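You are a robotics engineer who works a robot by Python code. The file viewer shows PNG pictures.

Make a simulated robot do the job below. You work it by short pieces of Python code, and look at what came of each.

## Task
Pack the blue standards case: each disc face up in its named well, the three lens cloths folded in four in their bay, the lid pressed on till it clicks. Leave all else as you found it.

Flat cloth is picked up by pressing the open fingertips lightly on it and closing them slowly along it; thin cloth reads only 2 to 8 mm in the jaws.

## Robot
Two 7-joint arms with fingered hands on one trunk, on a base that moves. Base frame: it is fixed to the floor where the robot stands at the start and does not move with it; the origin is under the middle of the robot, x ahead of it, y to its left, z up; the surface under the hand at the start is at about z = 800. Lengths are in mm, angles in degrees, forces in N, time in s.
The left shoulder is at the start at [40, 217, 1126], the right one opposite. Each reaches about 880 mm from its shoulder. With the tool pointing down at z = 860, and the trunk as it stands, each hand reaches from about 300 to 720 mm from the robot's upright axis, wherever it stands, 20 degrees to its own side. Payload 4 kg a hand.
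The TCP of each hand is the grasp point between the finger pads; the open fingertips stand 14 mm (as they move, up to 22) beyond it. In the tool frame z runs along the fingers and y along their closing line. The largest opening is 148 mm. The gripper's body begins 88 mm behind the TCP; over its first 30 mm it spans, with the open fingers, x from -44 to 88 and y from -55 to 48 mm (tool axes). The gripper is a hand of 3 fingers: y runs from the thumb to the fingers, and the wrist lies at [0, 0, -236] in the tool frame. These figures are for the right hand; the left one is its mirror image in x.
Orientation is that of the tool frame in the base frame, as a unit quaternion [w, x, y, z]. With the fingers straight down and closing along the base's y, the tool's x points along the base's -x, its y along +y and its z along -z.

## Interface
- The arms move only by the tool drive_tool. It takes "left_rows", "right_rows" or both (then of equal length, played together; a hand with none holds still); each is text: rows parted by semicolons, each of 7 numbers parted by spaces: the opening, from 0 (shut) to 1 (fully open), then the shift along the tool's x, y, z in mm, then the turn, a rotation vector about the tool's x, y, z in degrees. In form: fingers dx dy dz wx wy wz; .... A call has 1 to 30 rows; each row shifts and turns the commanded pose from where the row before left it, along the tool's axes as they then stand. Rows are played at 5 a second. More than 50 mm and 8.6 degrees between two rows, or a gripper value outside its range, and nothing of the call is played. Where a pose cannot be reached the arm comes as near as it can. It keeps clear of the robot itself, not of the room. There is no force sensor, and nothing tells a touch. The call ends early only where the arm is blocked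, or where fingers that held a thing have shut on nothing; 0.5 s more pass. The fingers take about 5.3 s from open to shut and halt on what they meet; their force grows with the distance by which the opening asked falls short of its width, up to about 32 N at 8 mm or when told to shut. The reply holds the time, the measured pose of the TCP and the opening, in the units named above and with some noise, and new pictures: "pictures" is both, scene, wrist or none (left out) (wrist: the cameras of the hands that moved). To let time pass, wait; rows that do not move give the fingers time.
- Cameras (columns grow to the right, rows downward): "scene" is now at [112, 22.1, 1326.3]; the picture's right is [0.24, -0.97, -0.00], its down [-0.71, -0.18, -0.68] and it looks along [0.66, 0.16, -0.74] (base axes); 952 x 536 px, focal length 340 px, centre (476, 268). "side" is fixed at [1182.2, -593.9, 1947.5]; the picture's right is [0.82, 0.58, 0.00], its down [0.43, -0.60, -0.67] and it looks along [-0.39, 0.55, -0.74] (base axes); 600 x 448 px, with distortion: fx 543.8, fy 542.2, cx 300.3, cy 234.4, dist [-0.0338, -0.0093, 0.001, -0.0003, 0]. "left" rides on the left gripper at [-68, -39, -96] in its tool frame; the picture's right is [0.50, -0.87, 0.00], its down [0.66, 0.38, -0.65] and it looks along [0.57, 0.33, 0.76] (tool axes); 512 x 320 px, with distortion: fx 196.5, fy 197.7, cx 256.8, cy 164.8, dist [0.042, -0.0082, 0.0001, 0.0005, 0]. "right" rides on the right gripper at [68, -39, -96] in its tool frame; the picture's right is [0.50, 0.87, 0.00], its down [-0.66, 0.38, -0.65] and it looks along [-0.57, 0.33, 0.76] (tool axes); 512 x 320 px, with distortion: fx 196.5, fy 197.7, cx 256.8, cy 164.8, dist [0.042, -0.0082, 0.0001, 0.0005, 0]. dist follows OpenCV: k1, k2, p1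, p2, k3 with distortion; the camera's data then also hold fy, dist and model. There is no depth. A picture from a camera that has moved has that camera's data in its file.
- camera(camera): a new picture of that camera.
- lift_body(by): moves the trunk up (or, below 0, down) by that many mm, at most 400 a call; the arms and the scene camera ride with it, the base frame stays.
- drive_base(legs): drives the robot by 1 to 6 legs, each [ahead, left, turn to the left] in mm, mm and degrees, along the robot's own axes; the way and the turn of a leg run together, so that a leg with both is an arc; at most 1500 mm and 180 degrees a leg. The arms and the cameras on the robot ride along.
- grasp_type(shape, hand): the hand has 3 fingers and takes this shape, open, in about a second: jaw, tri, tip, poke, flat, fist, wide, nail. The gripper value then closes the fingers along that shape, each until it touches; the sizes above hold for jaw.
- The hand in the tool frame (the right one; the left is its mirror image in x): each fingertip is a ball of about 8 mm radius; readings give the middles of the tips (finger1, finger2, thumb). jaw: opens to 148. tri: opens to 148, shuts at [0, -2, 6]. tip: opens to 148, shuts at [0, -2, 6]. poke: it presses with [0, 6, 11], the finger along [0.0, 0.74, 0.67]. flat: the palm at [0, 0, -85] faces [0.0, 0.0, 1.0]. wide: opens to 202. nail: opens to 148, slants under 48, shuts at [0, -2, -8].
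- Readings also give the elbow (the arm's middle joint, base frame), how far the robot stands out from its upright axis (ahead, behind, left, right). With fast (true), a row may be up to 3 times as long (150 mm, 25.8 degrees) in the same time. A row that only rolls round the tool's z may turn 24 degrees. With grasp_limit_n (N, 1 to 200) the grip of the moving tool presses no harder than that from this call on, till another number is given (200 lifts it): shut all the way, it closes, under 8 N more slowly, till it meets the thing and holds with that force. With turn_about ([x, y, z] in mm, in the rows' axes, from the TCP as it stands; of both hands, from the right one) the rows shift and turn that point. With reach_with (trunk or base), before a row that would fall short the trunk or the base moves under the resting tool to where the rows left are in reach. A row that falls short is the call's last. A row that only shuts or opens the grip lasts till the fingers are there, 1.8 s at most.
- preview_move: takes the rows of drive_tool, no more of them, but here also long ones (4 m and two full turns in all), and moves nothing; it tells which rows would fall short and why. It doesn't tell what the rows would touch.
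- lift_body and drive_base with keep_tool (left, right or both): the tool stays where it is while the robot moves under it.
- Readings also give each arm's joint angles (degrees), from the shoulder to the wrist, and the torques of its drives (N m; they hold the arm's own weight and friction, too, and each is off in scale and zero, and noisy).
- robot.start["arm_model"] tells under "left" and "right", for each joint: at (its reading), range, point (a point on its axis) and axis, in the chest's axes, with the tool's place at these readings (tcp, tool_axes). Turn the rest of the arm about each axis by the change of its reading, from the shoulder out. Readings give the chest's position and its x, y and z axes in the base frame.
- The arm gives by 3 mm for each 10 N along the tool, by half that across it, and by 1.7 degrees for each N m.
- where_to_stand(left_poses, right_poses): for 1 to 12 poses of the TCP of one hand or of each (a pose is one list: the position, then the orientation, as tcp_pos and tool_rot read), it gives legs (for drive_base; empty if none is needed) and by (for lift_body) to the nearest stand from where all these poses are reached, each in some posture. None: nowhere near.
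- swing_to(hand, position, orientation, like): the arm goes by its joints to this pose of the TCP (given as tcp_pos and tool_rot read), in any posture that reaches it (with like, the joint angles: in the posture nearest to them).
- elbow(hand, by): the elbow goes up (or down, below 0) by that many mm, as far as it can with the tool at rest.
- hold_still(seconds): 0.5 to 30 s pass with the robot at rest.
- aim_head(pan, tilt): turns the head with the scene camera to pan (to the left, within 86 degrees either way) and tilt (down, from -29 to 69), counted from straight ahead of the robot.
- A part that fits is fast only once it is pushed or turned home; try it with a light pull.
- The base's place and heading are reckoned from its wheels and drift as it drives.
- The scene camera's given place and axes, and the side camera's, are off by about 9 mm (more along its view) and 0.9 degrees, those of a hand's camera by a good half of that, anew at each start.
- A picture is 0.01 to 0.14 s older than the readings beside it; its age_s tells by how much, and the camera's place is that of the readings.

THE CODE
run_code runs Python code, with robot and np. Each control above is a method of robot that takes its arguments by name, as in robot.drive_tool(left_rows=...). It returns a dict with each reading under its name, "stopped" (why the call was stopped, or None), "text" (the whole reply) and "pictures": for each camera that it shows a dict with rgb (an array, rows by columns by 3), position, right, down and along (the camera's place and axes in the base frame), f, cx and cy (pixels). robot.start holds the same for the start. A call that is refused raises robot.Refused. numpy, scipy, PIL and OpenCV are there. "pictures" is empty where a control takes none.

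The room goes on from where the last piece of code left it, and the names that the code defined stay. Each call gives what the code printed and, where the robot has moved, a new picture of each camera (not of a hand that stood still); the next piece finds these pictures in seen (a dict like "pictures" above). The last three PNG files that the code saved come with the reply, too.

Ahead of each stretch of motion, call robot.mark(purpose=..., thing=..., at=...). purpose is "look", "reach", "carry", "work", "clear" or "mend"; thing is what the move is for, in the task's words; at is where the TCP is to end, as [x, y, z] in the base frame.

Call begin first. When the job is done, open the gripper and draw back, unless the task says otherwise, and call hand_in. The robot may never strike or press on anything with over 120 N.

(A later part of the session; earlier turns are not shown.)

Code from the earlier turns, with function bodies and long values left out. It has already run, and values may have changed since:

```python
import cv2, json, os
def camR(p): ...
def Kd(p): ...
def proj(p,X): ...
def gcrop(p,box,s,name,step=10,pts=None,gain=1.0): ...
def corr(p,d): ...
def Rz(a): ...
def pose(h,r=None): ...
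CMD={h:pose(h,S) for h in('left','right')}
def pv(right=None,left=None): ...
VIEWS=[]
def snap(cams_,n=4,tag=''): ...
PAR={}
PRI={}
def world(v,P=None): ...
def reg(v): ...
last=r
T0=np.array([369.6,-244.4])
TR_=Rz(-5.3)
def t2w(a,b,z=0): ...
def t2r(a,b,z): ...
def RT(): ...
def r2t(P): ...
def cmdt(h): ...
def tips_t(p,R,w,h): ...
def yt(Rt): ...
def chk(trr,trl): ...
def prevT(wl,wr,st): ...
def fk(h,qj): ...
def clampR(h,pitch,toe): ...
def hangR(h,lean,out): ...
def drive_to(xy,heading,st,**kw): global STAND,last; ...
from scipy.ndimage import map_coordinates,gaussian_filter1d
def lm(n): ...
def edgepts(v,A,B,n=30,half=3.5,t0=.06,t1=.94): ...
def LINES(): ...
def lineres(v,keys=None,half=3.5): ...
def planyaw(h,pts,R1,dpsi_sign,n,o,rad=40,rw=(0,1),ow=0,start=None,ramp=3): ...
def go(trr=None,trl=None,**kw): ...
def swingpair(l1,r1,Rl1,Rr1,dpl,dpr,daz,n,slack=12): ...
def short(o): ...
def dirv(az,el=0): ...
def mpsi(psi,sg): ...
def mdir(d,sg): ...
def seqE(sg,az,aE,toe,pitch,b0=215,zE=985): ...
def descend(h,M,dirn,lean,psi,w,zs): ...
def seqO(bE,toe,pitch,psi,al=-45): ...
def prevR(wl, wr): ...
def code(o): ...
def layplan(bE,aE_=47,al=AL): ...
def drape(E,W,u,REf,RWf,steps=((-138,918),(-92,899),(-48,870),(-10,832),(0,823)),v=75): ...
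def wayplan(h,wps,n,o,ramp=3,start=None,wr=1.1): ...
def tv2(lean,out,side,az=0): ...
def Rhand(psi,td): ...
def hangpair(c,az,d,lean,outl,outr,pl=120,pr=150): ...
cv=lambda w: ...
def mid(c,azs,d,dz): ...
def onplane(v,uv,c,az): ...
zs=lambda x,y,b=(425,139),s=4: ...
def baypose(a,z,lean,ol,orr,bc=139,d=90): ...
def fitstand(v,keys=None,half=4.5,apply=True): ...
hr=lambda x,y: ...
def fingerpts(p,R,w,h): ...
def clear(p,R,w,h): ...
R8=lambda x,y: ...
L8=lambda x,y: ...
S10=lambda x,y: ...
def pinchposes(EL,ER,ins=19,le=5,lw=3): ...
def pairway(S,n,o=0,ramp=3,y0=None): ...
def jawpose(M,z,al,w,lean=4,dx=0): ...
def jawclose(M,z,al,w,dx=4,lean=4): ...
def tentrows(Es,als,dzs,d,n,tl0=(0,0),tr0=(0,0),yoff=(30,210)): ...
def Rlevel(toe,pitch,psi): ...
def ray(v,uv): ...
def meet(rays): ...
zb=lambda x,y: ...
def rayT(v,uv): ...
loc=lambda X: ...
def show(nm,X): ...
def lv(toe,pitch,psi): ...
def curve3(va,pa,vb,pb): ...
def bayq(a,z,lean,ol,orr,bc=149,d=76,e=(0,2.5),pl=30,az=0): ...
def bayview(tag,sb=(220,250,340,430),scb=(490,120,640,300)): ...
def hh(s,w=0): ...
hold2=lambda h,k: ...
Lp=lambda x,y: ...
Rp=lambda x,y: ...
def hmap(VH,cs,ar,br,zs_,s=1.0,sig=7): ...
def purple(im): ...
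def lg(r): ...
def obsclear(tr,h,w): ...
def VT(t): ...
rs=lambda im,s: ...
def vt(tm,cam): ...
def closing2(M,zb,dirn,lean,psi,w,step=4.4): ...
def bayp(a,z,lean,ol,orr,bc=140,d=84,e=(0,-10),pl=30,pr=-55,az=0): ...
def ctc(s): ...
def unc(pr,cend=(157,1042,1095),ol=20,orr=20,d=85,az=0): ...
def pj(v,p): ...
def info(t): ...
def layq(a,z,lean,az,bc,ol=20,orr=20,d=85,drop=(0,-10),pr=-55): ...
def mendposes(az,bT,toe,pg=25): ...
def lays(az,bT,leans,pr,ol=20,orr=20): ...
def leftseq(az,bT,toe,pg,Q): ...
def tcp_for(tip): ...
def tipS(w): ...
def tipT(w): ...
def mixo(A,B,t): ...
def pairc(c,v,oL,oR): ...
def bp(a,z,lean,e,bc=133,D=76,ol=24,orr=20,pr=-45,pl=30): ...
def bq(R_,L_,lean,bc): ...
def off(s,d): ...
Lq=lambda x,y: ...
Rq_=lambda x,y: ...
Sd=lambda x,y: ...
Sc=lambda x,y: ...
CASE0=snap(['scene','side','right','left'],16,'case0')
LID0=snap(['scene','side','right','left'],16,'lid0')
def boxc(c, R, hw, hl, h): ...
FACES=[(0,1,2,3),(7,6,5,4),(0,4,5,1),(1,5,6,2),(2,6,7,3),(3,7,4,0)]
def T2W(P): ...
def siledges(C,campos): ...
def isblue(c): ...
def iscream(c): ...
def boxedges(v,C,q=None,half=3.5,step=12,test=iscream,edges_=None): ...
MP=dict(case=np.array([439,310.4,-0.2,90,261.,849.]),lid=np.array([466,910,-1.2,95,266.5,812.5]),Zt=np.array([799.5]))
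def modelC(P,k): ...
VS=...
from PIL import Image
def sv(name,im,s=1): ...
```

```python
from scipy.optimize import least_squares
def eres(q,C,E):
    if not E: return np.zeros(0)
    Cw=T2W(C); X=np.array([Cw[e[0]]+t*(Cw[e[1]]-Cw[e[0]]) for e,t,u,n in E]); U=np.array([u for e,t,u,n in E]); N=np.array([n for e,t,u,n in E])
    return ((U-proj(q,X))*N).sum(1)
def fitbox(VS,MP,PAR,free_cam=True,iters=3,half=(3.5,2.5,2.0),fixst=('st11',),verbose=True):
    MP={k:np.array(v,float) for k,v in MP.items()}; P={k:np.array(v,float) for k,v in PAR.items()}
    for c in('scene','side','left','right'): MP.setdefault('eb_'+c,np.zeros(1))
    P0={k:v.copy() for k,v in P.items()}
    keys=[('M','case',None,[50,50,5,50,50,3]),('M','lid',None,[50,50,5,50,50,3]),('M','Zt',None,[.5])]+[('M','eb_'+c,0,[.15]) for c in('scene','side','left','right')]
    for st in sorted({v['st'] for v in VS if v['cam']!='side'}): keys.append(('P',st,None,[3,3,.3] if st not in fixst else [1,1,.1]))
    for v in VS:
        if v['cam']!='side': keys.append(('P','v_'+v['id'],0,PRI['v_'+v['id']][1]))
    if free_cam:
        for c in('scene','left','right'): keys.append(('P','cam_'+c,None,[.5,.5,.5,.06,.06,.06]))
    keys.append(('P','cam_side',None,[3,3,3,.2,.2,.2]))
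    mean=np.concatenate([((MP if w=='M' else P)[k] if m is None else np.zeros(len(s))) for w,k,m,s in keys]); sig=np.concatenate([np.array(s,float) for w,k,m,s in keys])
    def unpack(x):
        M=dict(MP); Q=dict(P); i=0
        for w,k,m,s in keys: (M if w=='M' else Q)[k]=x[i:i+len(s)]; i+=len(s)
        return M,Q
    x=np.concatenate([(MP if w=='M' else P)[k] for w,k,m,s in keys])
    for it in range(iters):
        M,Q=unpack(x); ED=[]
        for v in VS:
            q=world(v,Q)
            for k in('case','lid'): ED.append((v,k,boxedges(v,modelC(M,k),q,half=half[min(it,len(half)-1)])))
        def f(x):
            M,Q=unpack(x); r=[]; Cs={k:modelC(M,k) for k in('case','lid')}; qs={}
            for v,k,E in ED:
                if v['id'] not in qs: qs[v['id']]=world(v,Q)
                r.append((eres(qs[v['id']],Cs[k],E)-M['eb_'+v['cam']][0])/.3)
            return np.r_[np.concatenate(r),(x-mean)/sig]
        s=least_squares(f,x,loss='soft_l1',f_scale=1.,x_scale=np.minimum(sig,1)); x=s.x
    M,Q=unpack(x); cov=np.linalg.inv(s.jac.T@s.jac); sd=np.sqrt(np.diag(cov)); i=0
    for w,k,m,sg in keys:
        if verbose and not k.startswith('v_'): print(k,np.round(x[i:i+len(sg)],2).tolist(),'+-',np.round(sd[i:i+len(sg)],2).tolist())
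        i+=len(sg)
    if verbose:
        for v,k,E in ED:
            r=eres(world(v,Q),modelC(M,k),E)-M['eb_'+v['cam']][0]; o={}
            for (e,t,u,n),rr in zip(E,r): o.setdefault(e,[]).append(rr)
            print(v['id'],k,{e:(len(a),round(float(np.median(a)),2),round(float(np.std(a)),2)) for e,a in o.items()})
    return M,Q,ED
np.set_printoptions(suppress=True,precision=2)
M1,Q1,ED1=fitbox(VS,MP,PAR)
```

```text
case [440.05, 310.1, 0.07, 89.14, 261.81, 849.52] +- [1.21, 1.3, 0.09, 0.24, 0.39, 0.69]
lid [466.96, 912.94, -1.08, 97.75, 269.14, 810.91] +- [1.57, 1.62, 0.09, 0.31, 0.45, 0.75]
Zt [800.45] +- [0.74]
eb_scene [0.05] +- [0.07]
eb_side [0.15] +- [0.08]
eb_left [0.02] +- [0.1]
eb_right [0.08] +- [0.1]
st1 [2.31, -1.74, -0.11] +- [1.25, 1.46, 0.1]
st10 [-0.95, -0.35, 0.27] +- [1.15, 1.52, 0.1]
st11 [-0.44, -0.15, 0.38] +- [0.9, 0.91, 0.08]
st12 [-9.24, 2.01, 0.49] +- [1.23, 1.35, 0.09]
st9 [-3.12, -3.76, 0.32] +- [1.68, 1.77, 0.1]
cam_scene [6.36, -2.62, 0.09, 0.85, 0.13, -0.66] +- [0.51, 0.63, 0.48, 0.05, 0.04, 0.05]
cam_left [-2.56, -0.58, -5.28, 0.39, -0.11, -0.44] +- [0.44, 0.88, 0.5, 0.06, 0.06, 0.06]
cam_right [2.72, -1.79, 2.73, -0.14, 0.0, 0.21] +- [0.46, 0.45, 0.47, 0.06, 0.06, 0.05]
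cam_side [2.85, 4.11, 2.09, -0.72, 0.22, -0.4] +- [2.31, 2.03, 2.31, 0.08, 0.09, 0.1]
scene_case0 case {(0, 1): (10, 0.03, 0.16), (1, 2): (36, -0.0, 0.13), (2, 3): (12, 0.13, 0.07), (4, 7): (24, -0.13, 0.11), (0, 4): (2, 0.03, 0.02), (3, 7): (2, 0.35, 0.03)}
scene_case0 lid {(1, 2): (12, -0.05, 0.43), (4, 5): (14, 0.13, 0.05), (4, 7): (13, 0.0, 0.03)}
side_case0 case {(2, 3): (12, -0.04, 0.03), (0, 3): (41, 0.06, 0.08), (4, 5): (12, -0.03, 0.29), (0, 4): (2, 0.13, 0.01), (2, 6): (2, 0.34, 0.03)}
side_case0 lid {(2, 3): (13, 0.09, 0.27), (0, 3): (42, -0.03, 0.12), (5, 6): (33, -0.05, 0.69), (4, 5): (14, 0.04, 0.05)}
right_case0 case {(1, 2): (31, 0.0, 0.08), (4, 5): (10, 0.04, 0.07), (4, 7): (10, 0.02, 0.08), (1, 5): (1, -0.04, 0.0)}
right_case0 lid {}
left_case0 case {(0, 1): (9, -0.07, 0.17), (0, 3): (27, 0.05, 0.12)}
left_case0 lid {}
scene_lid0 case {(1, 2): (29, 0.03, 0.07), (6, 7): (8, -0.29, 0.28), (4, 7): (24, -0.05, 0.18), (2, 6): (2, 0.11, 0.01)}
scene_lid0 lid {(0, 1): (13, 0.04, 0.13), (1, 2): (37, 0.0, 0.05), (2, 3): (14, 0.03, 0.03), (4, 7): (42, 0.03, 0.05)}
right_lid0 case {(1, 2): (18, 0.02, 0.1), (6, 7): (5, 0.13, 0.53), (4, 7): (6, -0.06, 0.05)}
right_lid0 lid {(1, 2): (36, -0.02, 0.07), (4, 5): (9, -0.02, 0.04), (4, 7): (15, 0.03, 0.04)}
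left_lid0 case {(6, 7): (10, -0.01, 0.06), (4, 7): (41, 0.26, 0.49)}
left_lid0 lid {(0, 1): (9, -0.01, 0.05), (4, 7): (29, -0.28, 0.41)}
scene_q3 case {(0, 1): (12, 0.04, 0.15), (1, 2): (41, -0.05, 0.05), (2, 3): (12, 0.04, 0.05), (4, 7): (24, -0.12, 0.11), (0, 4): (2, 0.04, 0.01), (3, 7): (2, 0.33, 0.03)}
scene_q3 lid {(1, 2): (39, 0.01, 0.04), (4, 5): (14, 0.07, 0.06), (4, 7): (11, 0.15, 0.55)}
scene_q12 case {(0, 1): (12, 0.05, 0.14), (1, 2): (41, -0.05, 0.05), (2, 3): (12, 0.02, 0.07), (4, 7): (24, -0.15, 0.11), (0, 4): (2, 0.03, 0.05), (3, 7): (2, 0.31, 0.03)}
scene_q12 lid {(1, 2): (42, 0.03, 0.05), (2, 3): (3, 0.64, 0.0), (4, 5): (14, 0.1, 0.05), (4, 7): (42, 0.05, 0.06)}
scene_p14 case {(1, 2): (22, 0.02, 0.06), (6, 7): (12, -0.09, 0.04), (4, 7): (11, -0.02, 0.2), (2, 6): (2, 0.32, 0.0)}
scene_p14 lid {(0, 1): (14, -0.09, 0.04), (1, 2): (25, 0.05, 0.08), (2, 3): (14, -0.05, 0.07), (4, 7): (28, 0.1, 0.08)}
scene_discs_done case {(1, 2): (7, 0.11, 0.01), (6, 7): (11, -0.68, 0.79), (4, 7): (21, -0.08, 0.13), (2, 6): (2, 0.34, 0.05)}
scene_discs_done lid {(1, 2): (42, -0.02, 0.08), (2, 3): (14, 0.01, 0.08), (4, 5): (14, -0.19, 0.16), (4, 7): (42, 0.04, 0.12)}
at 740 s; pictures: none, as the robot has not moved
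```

```python
PARold={k:np.array(v) for k,v in PAR.items()}
for k in Q1: PAR[k]=np.array(Q1[k])
MP={k:np.array(v) for k,v in M1.items()}
def zoomv(v,uv,r=(45,28),s=10,lines=None,gain=1.6):
    im=v['f32'] if 'f32' in v else v['rgb'].astype(np.float32)
    x0,y0=int(uv[0]-r[0]),int(uv[1]-r[1]); W,H=2*r[0],2*r[1]
    M=np.array([[s,0,-(x0-.5)*s-.5],[0,s,-(y0-.5)*s-.5]],float)
    I=cv2.warpAffine(im,M,(W*s,H*s),flags=cv2.INTER_CUBIC); I=np.clip(255*(np.clip(I,0,255)/255)**(1/gain),0,255).astype(np.uint8).copy()
    for L,col in lines or []:
        U=proj(world(reg(v)),T2W(np.array(L,float))); U=(np.c_[U,np.ones(len(U))]@M.T)
        if len(U)==1: cv2.circle(I,tuple(int(round(x)) for x in U[0]),2,col,-1)
        else: cv2.polylines(I,[np.round(U*16).astype(np.int32)],False,col,1,cv2.LINE_AA,4)
    for gx in range((x0//10+1)*10,x0+W,10): cv2.putText(I,str(gx),(int((gx-x0+.5)*s)-10,12),0,.4,(255,255,0),1); cv2.line(I,(int((gx-x0+.5)*s),14),(int((gx-x0+.5)*s),22),(255,255,0),1)
    for gy in range((y0//10+1)*10,y0+H,10): cv2.putText(I,str(gy),(2,int((gy-y0+.5)*s)+4),0,.4,(255,255,0),1); cv2.line(I,(28,int((gy-y0+.5)*s)),(36,int((gy-y0+.5)*s)),(255,255,0),1)
    return I
import cv2
def handlepts(lid,L=50,H=36):
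    R=Rz(lid[2]); c=np.array([lid[0],lid[1],lid[5]]); return np.array([c+R@np.array(p,float) for p in[(0,-L,0),(0,-L,H),(0,L,H),(0,L,0)]])
hp=handlepts(MP['lid']); ims=[]
for v in [LID0['scene'],LID0['right'],CASE0['side'],LID0['left']]:
    uv=proj(world(reg(v)),T2W(hp)).mean(0); print(v['id'],uv)
    ims.append(zoomv(v,uv,r=(40,26),s=8,lines=[(hp,(255,0,0))]))
Image.fromarray(np.vstack([np.hstack(ims[:2]),np.hstack(ims[2:])])).save('a1.png')
sv('a2.png',LID0['left']['rgb'],2); sv('a3.png',CASE0['side']['rgb'],2)
```

```text
scene_lid0 [475.08 214.66]
right_lid0 [361.92  62.03]
side_case0 [462.92 196.9 ]
left_lid0 [ 73.33 -16.13]
at 740 s; pictures: a1.png, a2.png, a3.png
```

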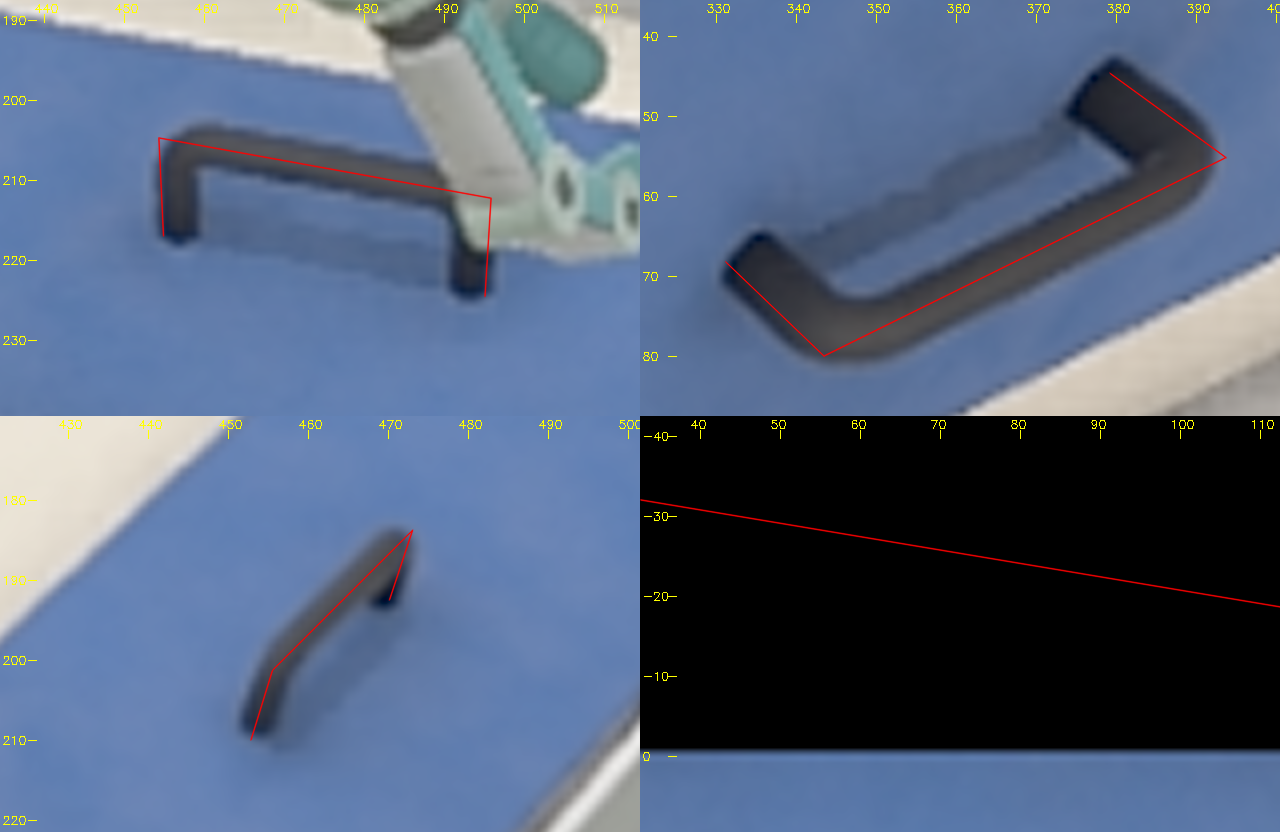

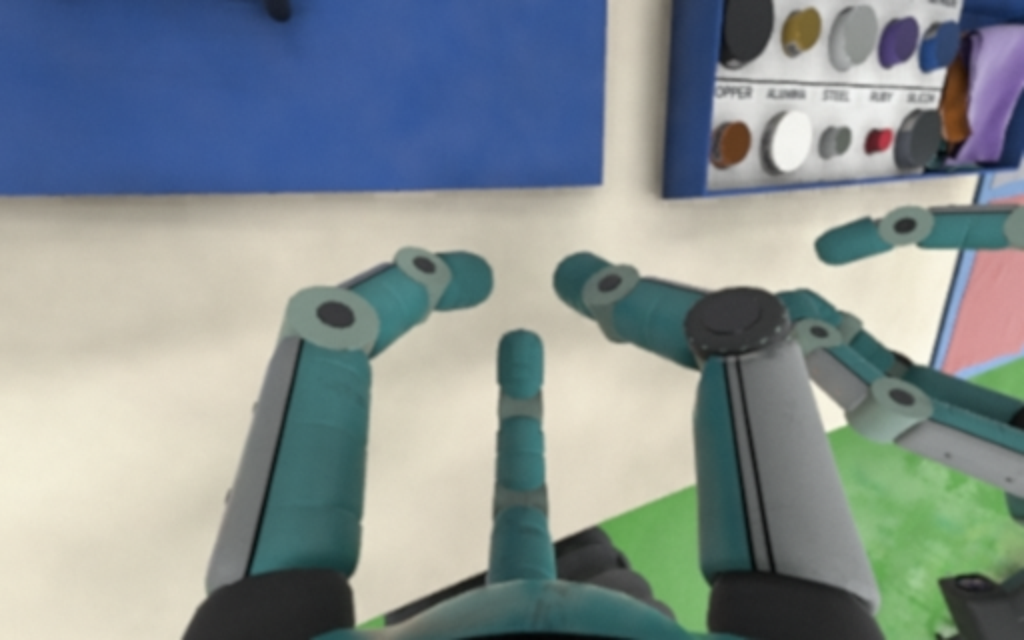

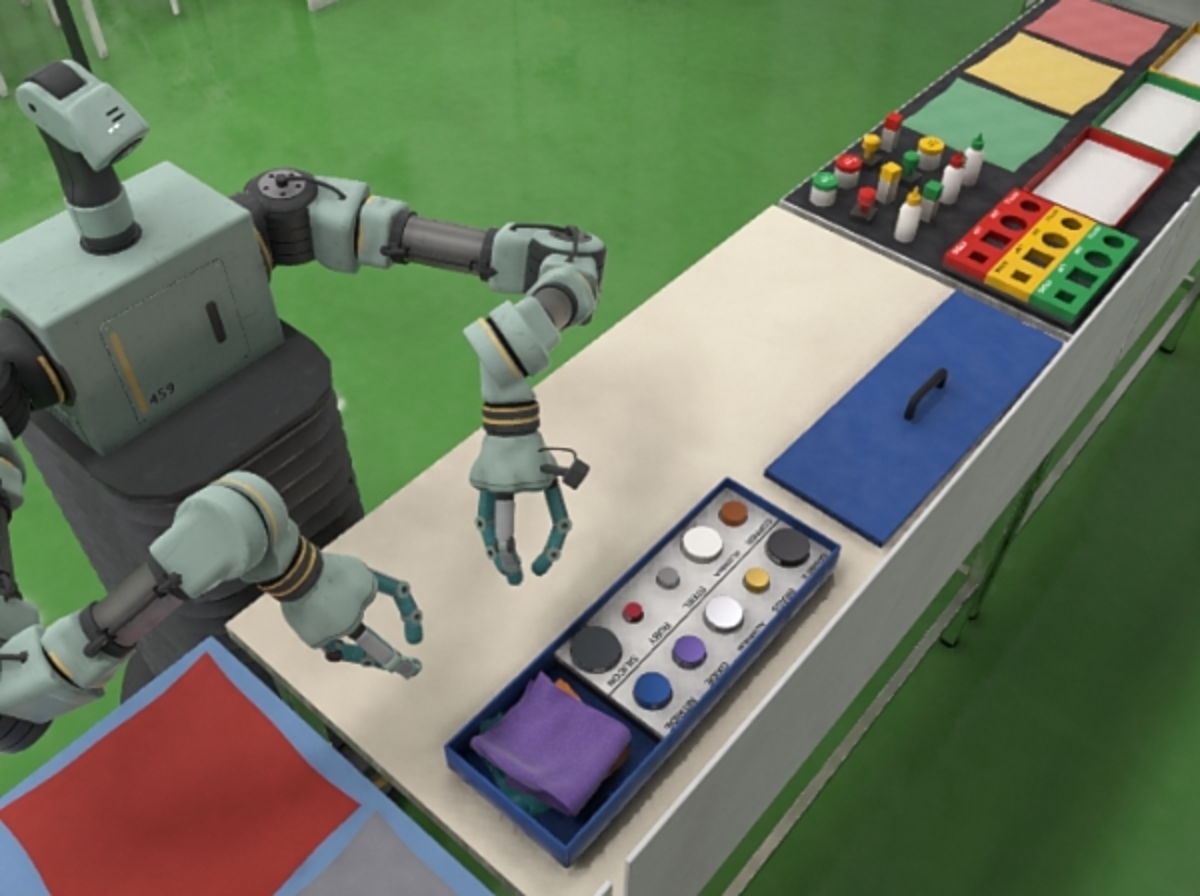

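```python
def pixrays(q,U):
    K,d=Kd(q); x=cv2.undistortPoints(U.reshape(-1,1,2).astype(np.float64),K,d).reshape(-1,2)
    D=np.c_[x,np.ones(len(x))]@camR(q); return D/np.linalg.norm(D,axis=1)[:,None]
def hpoly(L,H,rc=10):
    th=np.linspace(0,np.pi/2,5); arc=np.c_[np.zeros(5),-(L-rc)-rc*np.cos(th),H-rc+rc*np.sin(th)]
    A=np.vstack([[0,-L,3],arc]); return np.vstack([A,(A*[1,-1,1])[::-1]])
def raysegd(o,D,P):
    best=np.full(len(D),1e9)
    for A,B in zip(P[:-1],P[1:]):
        a=A-o; e=B-A; ap=a-(D@a)[:,None]*D; ep=e-(D@e)[:,None]*D
        t=np.clip(-(ap*ep).sum(1)/np.maximum((ep*ep).sum(1),1e-9),0,1); best=np.minimum(best,np.linalg.norm(ap+t[:,None]*ep,axis=1))
    return best
from scipy.special import erf
def hdata(v,box):
    x0,y0,x1,y1=box; U=np.stack(np.meshgrid(np.arange(x0,x1),np.arange(y0,y1)),-1).reshape(-1,2); im=v['f32'][U[:,1],U[:,0]]
    m=im[:,2]-im[:,0]; q=world(reg(v)); return q,pixrays(q,U.astype(float)),m/np.percentile(m,70)
HD=[hdata(LID0['scene'],(450,200,487,222)),hdata(LID0['right'],(326,38,398,66)),hdata(LID0['right'],(326,66,368,86)),hdata(CASE0['side'],(448,180,478,213))]
lid=MP['lid']
def fh(x):
    P=T2W((hpoly(x[3],x[2])+[x[0],x[1],0])@Rz(lid[2]).T+[lid[0],lid[1],lid[5]]); r=[]
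    for q,D,m in HD:
        dist=np.linalg.norm(P.mean(0)-q['position']); s=.9*dist/q['f']
        d=raysegd(q['position'],D,P); k=np.ones(len(d)); r.append((.5+.5*erf((d-x[4])/s/1.41)-m))
    return np.concatenate(r)
s=least_squares(fh,[0,0,35,45,5],loss='soft_l1',f_scale=.15); print('handle da,db,H,L,r',s.x); HN=s.x
print('base',r2t(np.r_[last['robot x, y, heading'][:2],0]), last['robot x, y, heading'],cmdt('left'),cmdt('right'))
print(last['text'])
```

```text
handle da,db,H,L,r [-0.06 -0.56 36.19 44.3   6.52]
base [-268.91  726.67    0.  ] [178.2, 502.0, -5.0] [315.9  806.69 997.8 ] [300.93 648.07 996.9 ]
time: 739.9
left_tcp_pos: [768.1, 522.6, 997.8]
left_tool_rot: [0.134, -0.207, 0.934, -0.259]
left_grip_width: 24.1
left_shape: jaw
left_fingertips: [[-17.3, 10.1, 6.1], [17.1, 10.3, 6.2], [-0.1, -20.1, 5.4]]
left_joint angles: [83.7, 32.8, -66.1, 102.1, -132.7, 95.1, -22.0]
left_joint torques: [18.04, 0.78, 6.65, 0.27, -0.26, -0.47, 0.02]
left_elbow: [573.0, 864.0, 1097.0]
right_tcp_pos: [737.2, 366.3, 996.9]
right_tool_rot: [0.136, 0.408, 0.872, 0.232]
right_grip_width: 24.9
right_shape: jaw
right_fingertips: [[16.9, 9.6, 5.2], [-17.8, 10.4, 6.3], [-0.1, -20.0, 6.2]]
right_joint angles: [79.1, 32.4, -58.1, 106.4, -143.1, 109.5, 166.9]
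right_joint torques: [17.79, -0.4, 5.34, -0.71, -0.48, -0.36, 0.26]
right_elbow: [503.0, 85.0, 1075.0]
trunk travel left (down, up): [-291.0, 215.0]
robot x, y, heading: [178.2, 502.0, -5.0]
stands out: [640.0, 280.0, 460.0, 470.0]
chest position: [184.6, 504.2, 1119.7]
chest axes: [[0.9962, -0.0873, -0.005], [0.0873, 0.9962, 0.0012], [0.0049, -0.0017, 1.0]]
head pan, tilt: [13.9, 47.1]
at 740 s; pictures: none, as the robot has not moved
```

```python
lid=MP['lid']; case=MP['case']
BAR=np.array([lid[0],lid[1],lid[5]+36.]); BT=np.array([0,-4.7,4.5])
for lean in(15,18,20):
    Rg=Rz(lid[2])@Rhand(90,(180,lean)); pg=BAR-Rg@BT
    ps,tt=yt(Rg); td=(np.degrees(np.arctan2(tt[1],tt[0])),np.hypot(*tt))
    pre=pg-45*Rg[:,2]
    trl=wayplan('left',[((410,880,945),75,(165,24)),(pre,ps,td),(pg,ps,td)],16,46/148)
    print(lean,pg,ps,td,Rg[:,0],Rg[:,1]); chk(None,trl); print(pv(None,trl))
    up=[(0.1,t2r(*(pg+[-25*k/5,0,100*k/5])),RT()@Rg) for k in range(1,6)]
    print(pv(None,trl+up))
    Rp=Rz(case[2])@Rhand(90,(180,lean)); pp=np.array([case[0],case[1],853+36])-Rp@BT
    for b0 in(137,110,90):
        print(b0,prevT([(pp+[0,0,50],Rp),(pp,Rp),(pp+[0,0,-15],Rp)],[],(-262,b0,0)))
```

```text
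15 [461.26 913.05 850.04] 88.91624389325516 (np.float64(178.91624389325517), np.float64(15.000000000000043)) [-0.02 -1.   -0.  ] [-0.97  0.02 -0.26]
left max step 20.2 max turn 6.7 16
every row is in reach
every row is in reach
137 ['every row is in reach']
110 ['every row is in reach']
90 ['every row is in reach']
18 [461.1  913.05 849.73] 88.91624389325516 (np.float64(178.91624389325517), np.float64(18.000000000000004)) [-0.02 -1.   -0.  ] [-0.95  0.02 -0.31]
left max step 20.1 max turn 6.7 16
every row is in reach
every row is in reach
137 ['every row is in reach']
110 ['every row is in reach']
90 ['every row is in reach']
20 [461.01 913.05 849.53] 88.91624389325516 (np.float64(178.91624389325517), np.float64(20.00000000000003)) [-0.02 -1.   -0.  ] [-0.94  0.02 -0.34]
left max step 20.1 max turn 6.7 16
every row is in reach
every row is in reach
137 ['every row is in reach']
110 ['every row is in reach']
90 ['every row is in reach']
at 740 s; pictures: scene, side
```

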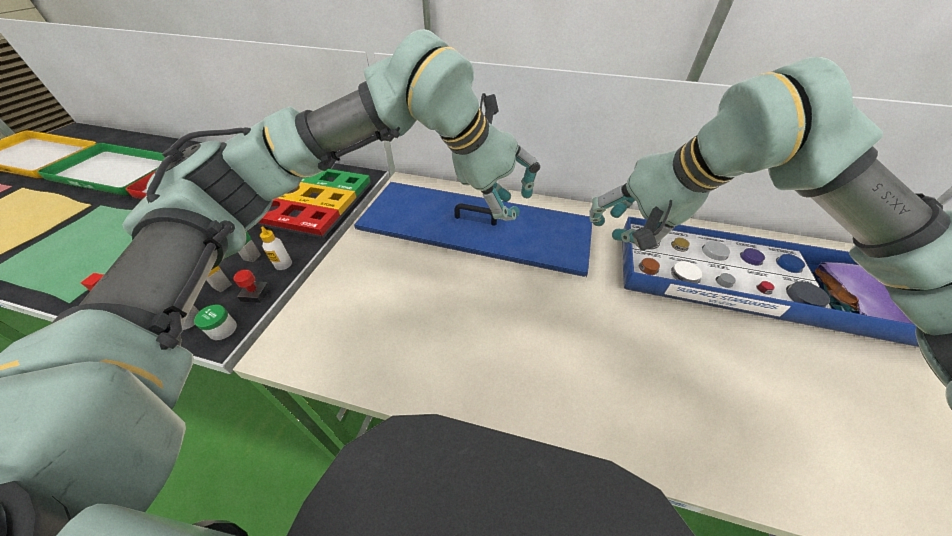

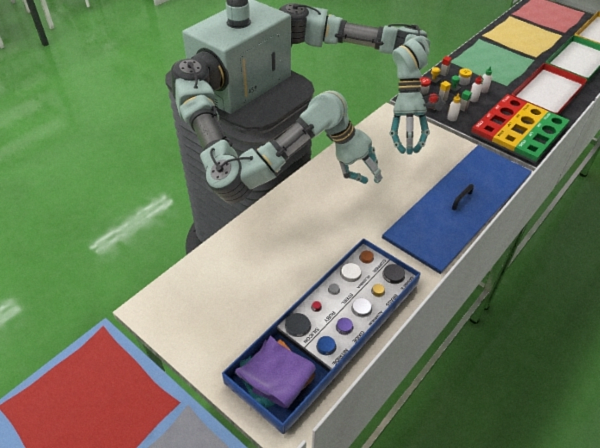

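```python
LEAN=17
Rg=Rz(lid[2])@Rhand(90,(180,LEAN)); pg=BAR-Rg@BT
ps,tt=yt(Rg); td=(np.degrees(np.arctan2(tt[1],tt[0])),np.hypot(*tt))
trl=wayplan('left',[((410,880,945),75,(165,24)),(pg-45*Rg[:,2],ps,td),(pg,ps,td)],16,46/148)
robot.mark(purpose='reach',thing='lid handle',at=[float(x) for x in t2r(*pg)])
r=go(None,trl)
G0=snap(['left','scene','right','side'],12,'lidg0')
for v in G0.values(): reg(v)
def overlay(v,Cs,s=2,extra=()):
    im=v['rgb']; I=cv2.resize(im,None,fx=s,fy=s,interpolation=cv2.INTER_CUBIC); q=world(reg(v))
    segs=[(np.linspace(C[e[0]],C[e[1]],25),col) for C,col in Cs for e in siledges(C,q['position'])]+list(extra)
    for Lp,col in segs:
        X=T2W(Lp); Y=(X-q['position'])@camR(q).T; ok=(Y[:,2]>10)&(np.hypot(Y[:,0],Y[:,1])<1.8*Y[:,2])
        for u in (proj(q,X[ok])+.5)*s-.5 if ok.any() else []: cv2.circle(I,(int(round(u[0])),int(round(u[1]))),1,col,-1)
    return I
def hcurve(c,R):
    P=hpoly(44.5,36); P=np.vstack([np.linspace(a,b,max(2,int(np.linalg.norm(b-a)/3))) for a,b in zip(P[:-1],P[1:])]); return P@R.T+c
hc=hcurve(np.array([lid[0],lid[1],lid[5]]),Rz(lid[2]))
Image.fromarray(overlay(G0['left'],[(modelC(MP,'lid'),(255,0,0))],2,[(hc,(255,255,0))])).save('a1.png')
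Image.fromarray(overlay(G0['right'],[(modelC(MP,'lid'),(255,0,0))],2,[(hc,(255,255,0))])).save('a2.png')
print(last['left_joint angles'],last['left_joint torques'])
```

```text
left t 744.3 tcp [923.  615.1 850.1] err [-0.35  1.34  0.27] [ 0.2 -0.1  0. ] w 45.1 tips [[-27.1, 15.1, 5.8], [26.0, 15.7, 6.1], [0.2, -31.1, 5.9]] q [81, 14, -73, 44, -143, 93, -1]
["left joints allow a turn about the tool's z of: [170.0, -180.0]"]
[80.6, 14.5, -72.8, 44.3, -142.8, 93.4, -1.4] [22.53, 0.45, 3.21, 1.31, -0.3, -0.23, 0.11]
at 744 s; pictures: scene, left, side, a1.png, a2.png
```

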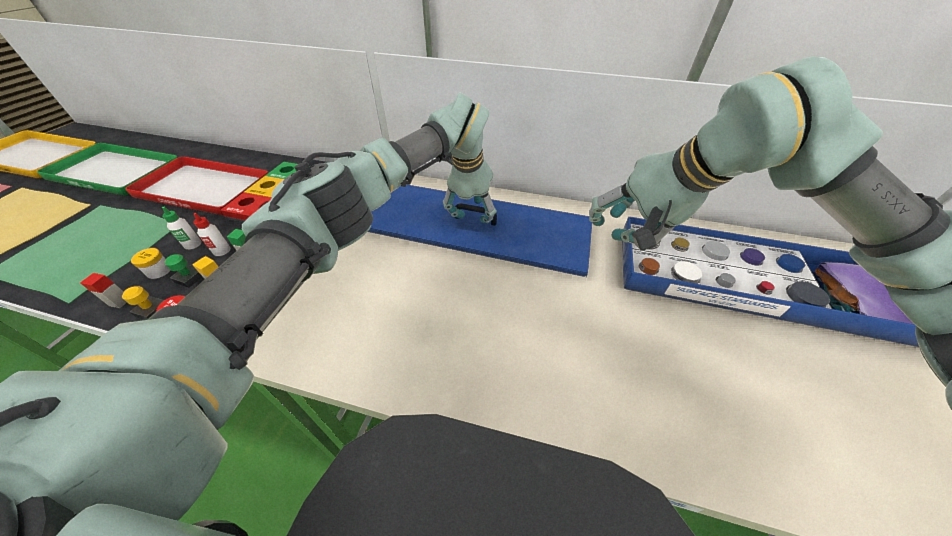

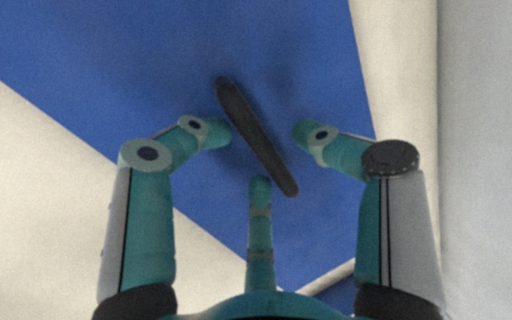

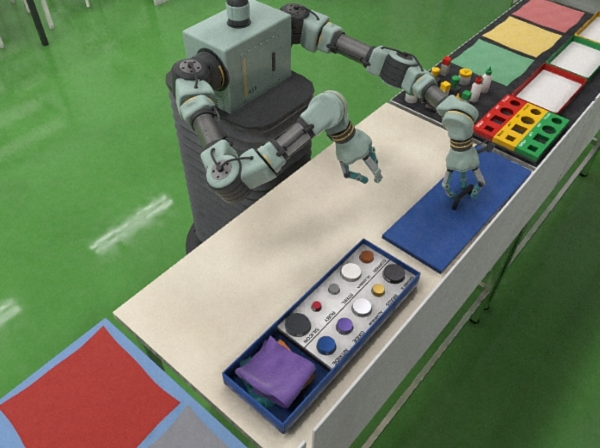

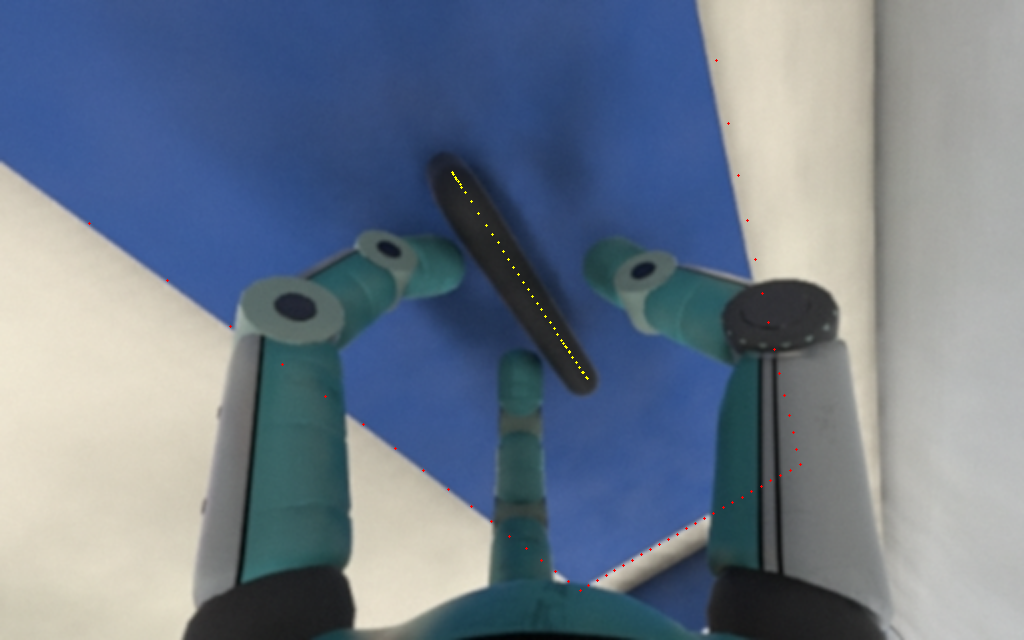

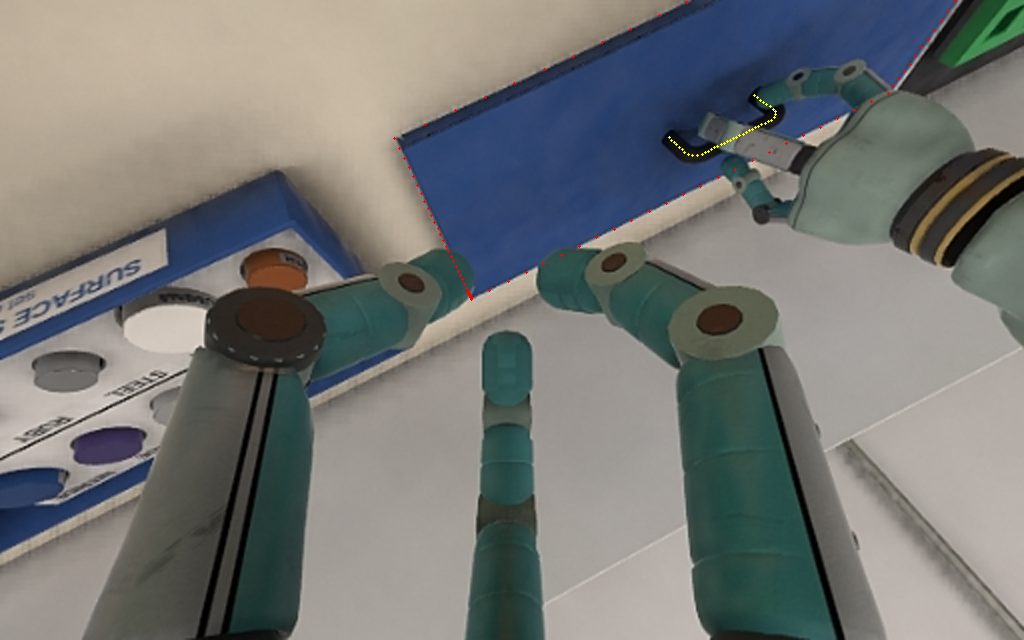

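```python
VS2=VS+list(G0.values())
for v in G0.values():
    if v['cam']!='side': PRI['v_'+v['id']]=(np.zeros(6),np.array([.7,.7,.7,.15,.15,.15]) if v['cam']!='scene' else np.array([.5,.5,.5,.08,.08,.08]))
M2,Q2,ED2=fitbox(VS2,MP,PAR,iters=3,half=(6,3.5,2))
```

```text
case [439.69, 309.85, 0.08, 89.09, 261.59, 849.66] +- [1.02, 1.17, 0.08, 0.2, 0.28, 0.5]
lid [466.13, 912.16, -1.07, 97.3, 268.58, 811.41] +- [1.3, 1.38, 0.08, 0.25, 0.34, 0.5]
Zt [800.72] +- [0.47]
eb_scene [0.1] +- [0.07]
eb_side [0.22] +- [0.07]
eb_left [0.01] +- [0.1]
eb_right [0.08] +- [0.1]
st1 [2.4, -1.79, -0.11] +- [1.12, 1.33, 0.09]
st10 [-1.15, 0.13, 0.24] +- [1.07, 1.41, 0.09]
st11 [-0.53, -0.12, 0.38] +- [0.85, 0.85, 0.07]
st12 [-9.04, 2.07, 0.46] +- [1.07, 1.17, 0.08]
st9 [-2.69, -4.6, 0.32] +- [1.46, 1.62, 0.1]
cam_scene [6.37, -2.02, 0.15, 0.88, 0.15, -0.69] +- [0.43, 0.67, 0.46, 0.04, 0.04, 0.04]
cam_left [-2.43, -1.28, -5.65, 0.35, -0.08, -0.46] +- [0.43, 0.71, 0.65, 0.07, 0.06, 0.06]
cam_right [2.65, -1.95, 2.64, -0.15, -0.02, 0.19] +- [0.43, 0.45, 0.43, 0.05, 0.06, 0.05]
cam_side [3.09, 4.3, 2.04, -0.71, 0.18, -0.42] +- [2.05, 1.84, 1.7, 0.08, 0.08, 0.08]
scene_case0 case {(0, 1): (10, 0.01, 0.16), (1, 2): (36, -0.02, 0.13), (2, 3): (12, 0.14, 0.07), (4, 7): (24, -0.14, 0.11), (0, 4): (2, 0.01, 0.02), (3, 7): (2, 0.36, 0.03)}
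scene_case0 lid {(1, 2): (12, -0.02, 0.48), (4, 5): (14, 0.15, 0.05), (4, 7): (13, 0.01, 0.03)}
side_case0 case {(2, 3): (12, -0.04, 0.03), (0, 3): (41, 0.06, 0.09), (4, 5): (12, 0.01, 0.29), (0, 4): (2, 0.16, 0.02), (2, 6): (2, 0.26, 0.04)}
side_case0 lid {(2, 3): (13, 0.14, 0.27), (0, 3): (42, -0.01, 0.13), (5, 6): (32, -0.02, 0.67), (4, 5): (14, 0.01, 0.05)}
right_case0 case {(1, 2): (31, -0.0, 0.08), (4, 5): (10, 0.04, 0.07), (4, 7): (10, 0.03, 0.08), (1, 5): (1, -0.03, 0.0)}
right_case0 lid {}
left_case0 case {(0, 1): (9, -0.06, 0.16), (0, 3): (27, 0.05, 0.12)}
left_case0 lid {}
scene_lid0 case {(1, 2): (29, 0.02, 0.06), (6, 7): (8, -0.26, 0.29), (4, 7): (24, -0.05, 0.19), (2, 6): (2, 0.1, 0.01)}
scene_lid0 lid {(0, 1): (13, 0.04, 0.13), (1, 2): (37, 0.01, 0.05), (2, 3): (14, 0.02, 0.03), (4, 7): (42, 0.03, 0.05)}
right_lid0 case {(1, 2): (18, 0.01, 0.1), (6, 7): (5, 0.31, 0.53), (4, 7): (6, -0.07, 0.05)}
right_lid0 lid {(1, 2): (36, -0.02, 0.07), (4, 5): (9, 0.03, 0.05), (4, 7): (15, 0.03, 0.04)}
left_lid0 case {(0, 3): (34, 0.37, 0.49), (6, 7): (10, -0.0, 0.1), (3, 7): (2, 0.47, 0.04)}
left_lid0 lid {(0, 1): (9, -0.01, 0.08), (4, 7): (29, -0.22, 0.34)}
scene_q3 case {(0, 1): (12, 0.04, 0.14), (1, 2): (41, -0.05, 0.05), (2, 3): (12, 0.05, 0.05), (4, 7): (24, -0.12, 0.11), (0, 4): (2, 0.02, 0.01), (3, 7): (2, 0.35, 0.03)}
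scene_q3 lid {(1, 2): (39, 0.02, 0.04), (4, 5): (14, 0.09, 0.06), (4, 7): (11, 0.14, 0.55)}
scene_q12 case {(0, 1): (12, 0.06, 0.14), (1, 2): (41, -0.06, 0.05), (2, 3): (12, 0.03, 0.07), (4, 7): (24, -0.15, 0.11), (0, 4): (2, 0.01, 0.05), (3, 7): (2, 0.34, 0.03)}
scene_q12 lid {(1, 2): (42, 0.03, 0.05), (2, 3): (3, 0.55, 0.0), (4, 5): (14, 0.11, 0.05), (4, 7): (42, 0.05, 0.06)}
scene_p14 case {(1, 2): (22, -0.0, 0.06), (6, 7): (12, -0.12, 0.04), (4, 7): (11, -0.07, 0.21), (2, 6): (2, 0.26, 0.0)}
scene_p14 lid {(0, 1): (14, -0.11, 0.03), (1, 2): (25, 0.04, 0.07), (2, 3): (14, -0.03, 0.07), (4, 7): (28, 0.09, 0.07)}
scene_discs_done case {(1, 2): (7, 0.09, 0.01), (6, 7): (11, -0.6, 0.8), (4, 7): (21, -0.09, 0.13), (2, 6): (2, 0.4, 0.06)}
scene_discs_done lid {(1, 2): (42, -0.0, 0.07), (2, 3): (14, 0.01, 0.08), (4, 5): (14, -0.17, 0.16), (4, 7): (42, 0.05, 0.12)}
left_lidg0 case {(6, 7): (7, 0.01, 0.23)}
left_lidg0 lid {(0, 1): (9, 0.04, 0.04), (1, 2): (9, -0.08, 0.1), (0, 3): (15, -0.02, 0.04)}
scene_lidg0 case {(1, 2): (30, 0.03, 0.29), (6, 7): (7, -0.28, 0.45), (4, 7): (23, -0.01, 0.19), (2, 6): (2, 0.11, 0.0)}
scene_lidg0 lid {(0, 1): (13, -0.02, 0.11), (1, 2): (32, 0.01, 0.36), (4, 7): (40, 0.02, 0.05)}
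right_lidg0 case {(1, 2): (18, -0.02, 0.11), (6, 7): (3, -0.79, 0.83), (4, 7): (7, 0.0, 0.11)}
right_lidg0 lid {(1, 2): (27, -0.01, 0.1), (4, 5): (9, -0.04, 0.08), (4, 7): (15, 0.0, 0.04)}
side_lidg0 case {(2, 3): (12, -0.02, 0.04), (0, 3): (41, 0.05, 0.1), (4, 5): (12, -0.02, 0.25), (0, 4): (2, 0.15, 0.02), (2, 6): (2, 0.28, 0.05)}
side_lidg0 lid {(2, 3): (7, -0.14, 0.41), (0, 3): (26, -0.09, 0.3), (5, 6): (31, -0.05, 0.64), (4, 5): (14, 0.0, 0.04)}
at 744 s; pictures: none, as the robot has not moved
```

```python
for k in Q2: PAR[k]=np.array(Q2[k])
MP={k:np.array(v) for k,v in M2.items()}; lid=MP['lid']; case=MP['case']
def W2T(X): return (np.atleast_2d(X)-np.r_[T0,0])@TR_
def toolpose(v,P=None):
    """true tool pose (table frame) as implied by the registered hand camera"""
    P=P or PAR; q=world(v,P); h=v['cam']; sx=-1 if h=='left' else 1
    # nominal camera in tool frame from the told poses
    p,R=pose(h,v['read']); Rc=camR(v)@R; pc=(np.array(v['position'])-p)@R
    q0=corr(dict(position=pc,right=Rc[0],down=Rc[1],along=Rc[2]),P['cam_'+h])
    Rw=camR(q).T@camR(q0); pw=q['position']-Rw@q0['position']
    return W2T(pw)[0],TR_.T@Rw,pc,Rc
pt,Rt,pc,Rc=toolpose(G0['left']); print(pt,cmdt('left'),pc,Rc); print('v',PAR['v_left_lidg0'])
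bar=np.array([lid[0],lid[1],lid[5]+36]); print('bar in tool',(bar-pt)@Rt,'axis',Rz(lid[2])[:,1]@Rt)
print(yt(Rt))
hc=hcurve(np.array([lid[0],lid[1],lid[5]]),Rz(lid[2]))
tp=tips_t(pt,Rt,45.1,'left')
Image.fromarray(overlay(G0['left'],[(modelC(MP,'lid'),(255,0,0))],2,[(hc,(255,255,0)),(tp,(255,255,255))])).save('a1.png')
# bar width in the near view
HD=[hdata(G0['left'],(240,100,275,118)),hdata(G0['left'],(244,118,285,150)),hdata(G0['left'],(205,68,260,100)),hdata(G0['left'],(276,165,310,205)),hdata(LID0['right'],(326,38,398,66)),hdata(LID0['right'],(326,66,368,86)),hdata(LID0['scene'],(450,200,487,222))]
s=least_squares(fh,[0,0,35,45,5],loss='soft_l1',f_scale=.15); print('handle da,db,H,L,r',s.x)
```

```text
[461.3  915.39 851.87] [461.44 912.79 849.83] [-68.02 -38.04 -96.53] [[ 0.5  -0.87  0.  ]
 [ 0.66  0.38 -0.65]
 [ 0.57  0.33  0.76]]
v [ 0.03 -0.17 -2.22 -0.02  0.01  0.01]
bar in tool [ 3.16 -3.37  5.68] axis [-1.  0.  0.]
(np.float64(88.87202208692791), array([-17.1 ,   0.14]))
handle da,db,H,L,r [ 0.43  0.99 35.26 44.44  6.77]
at 744 s; pictures: a1.png
```

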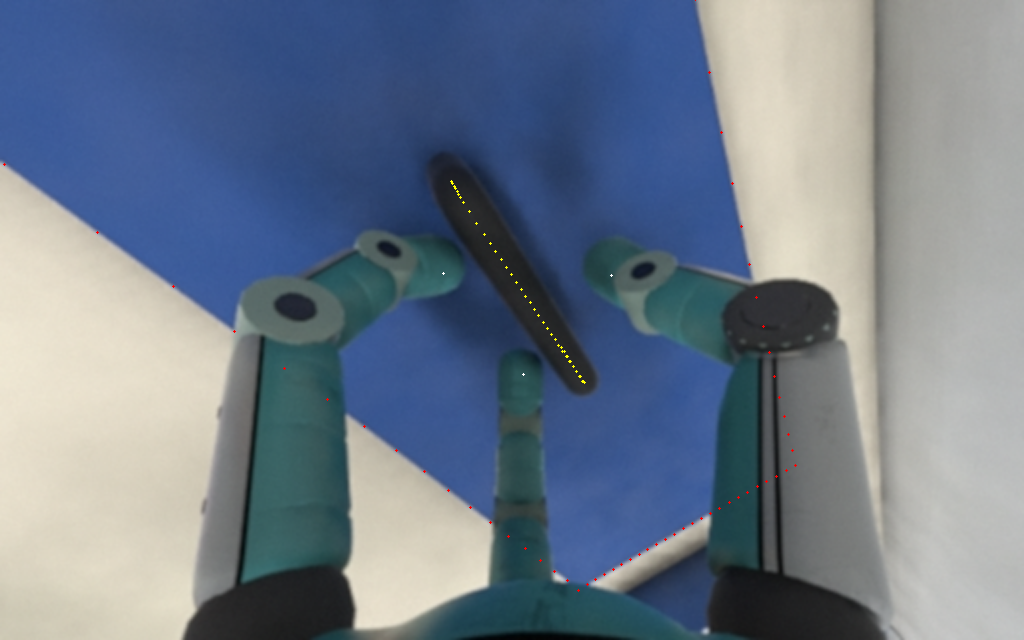

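```python
p0,R0=CMD['left']; p1=p0+R0@np.array([2.,.8,1.2])
robot.mark(purpose='reach',thing='lid handle',at=[float(x) for x in p1])
r=go(None,[(0.,p1,R0),(0.,p1,R0),(0.,p1,R0),(0.,p1,R0),(0.,p1,R0),(0.,p1,R0),(0.,p1,R0)],grasp_limit_n=200)
print(last['left_grip_width'],last['left_fingertips'],last['left_joint torques'])
G1=snap(['left','scene','right'],12,'lidg1')
for v in G1.values(): reg(v)
PAR['v_left_lidg1']=PAR['v_left_lidg0'].copy()
Image.fromarray(overlay(G1['left'],[(modelC(MP,'lid'),(255,0,0))],2,[(hc,(255,255,0))])).save('a1.png')
```

```text
left t 746.2 tcp [922.3 612.6 847.8] err [-0.4   0.78 -0.65] [0.2 0.  0. ] w 9.2 tips [[-7.9, 5.7, 6.0], [7.5, 5.1, 7.3], [-0.1, -20.9, 6.2]] q [80, 14, -73, 44, -143, 93, -1]
["left joints allow a turn about the tool's z of: [170.0, -180.0]"]
9.2 [[-7.9, 5.7, 6.0], [7.5, 5.1, 7.3], [-0.1, -20.9, 6.2]] [24.41, 0.74, 4.71, 1.29, -0.38, -0.54, 0.02]
at 746 s; pictures: scene, left, side, a1.png
```

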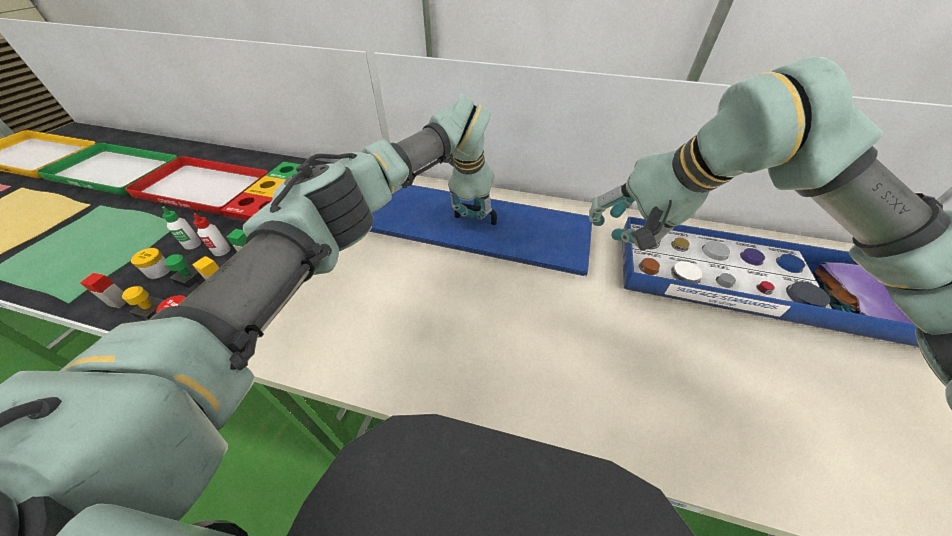

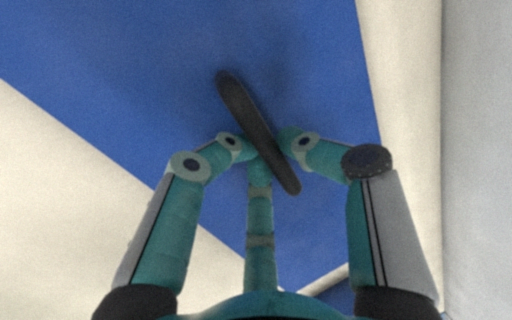

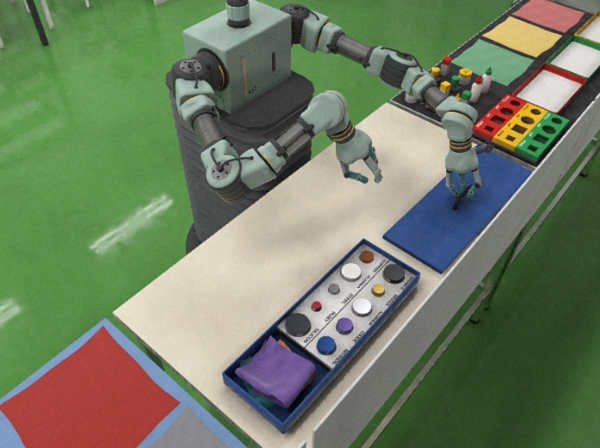

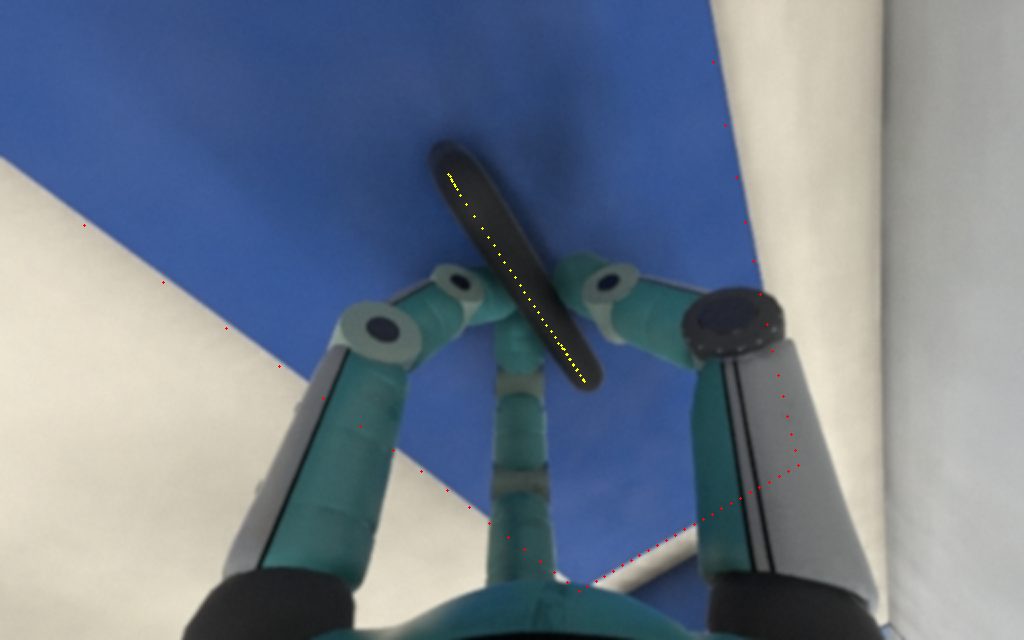

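```python
p0=cmdt('left'); R0=RT().T@CMD['left'][1]
dy=case[2]-lid[2]; p1=p0+[case[0]-lid[0]-2,0,85]; R1=Rz(dy)@R0
ps,tt=yt(R1); td=(np.degrees(np.arctan2(tt[1],tt[0])),np.hypot(*tt)); ps0,tt0=yt(R0); td0=(np.degrees(np.arctan2(tt0[1],tt0[0])),np.hypot(*tt0))
trl=wayplan('left',[(p0+[-1,0,20],ps0,td0),(p1,ps,td)],10,0.)
robot.mark(purpose='carry',thing='lid',at=[float(x) for x in t2r(*p1)])
r=go(None,trl)
print(last['left_grip_width'],last['left_fingertips'],last['left_joint torques'])
G2=snap(['left','scene','right','side'],12,'lidg2')
for v in G2.values(): reg(v)
```

```text
left t 748.6 tcp [893.4 615.7 933.4] err [-1.    1.02 -0.05] [-0.2 -0.  -0.1] w 11.5 tips [[-5.2, 4.1, 4.7], [4.3, 2.4, 4.6], [0.3, -15.9, 3.9]] q [88, 21, -76, 60, -142, 105, 3]
["left joints allow a turn about the tool's z of: [180.0, -180.0]"]
11.5 [[-5.2, 4.1, 4.7], [4.3, 2.4, 4.6], [0.3, -15.9, 3.9]] [25.18, 0.72, 5.98, 0.69, -0.35, -0.5, -0.06]
at 749 s; pictures: scene, left, side
```

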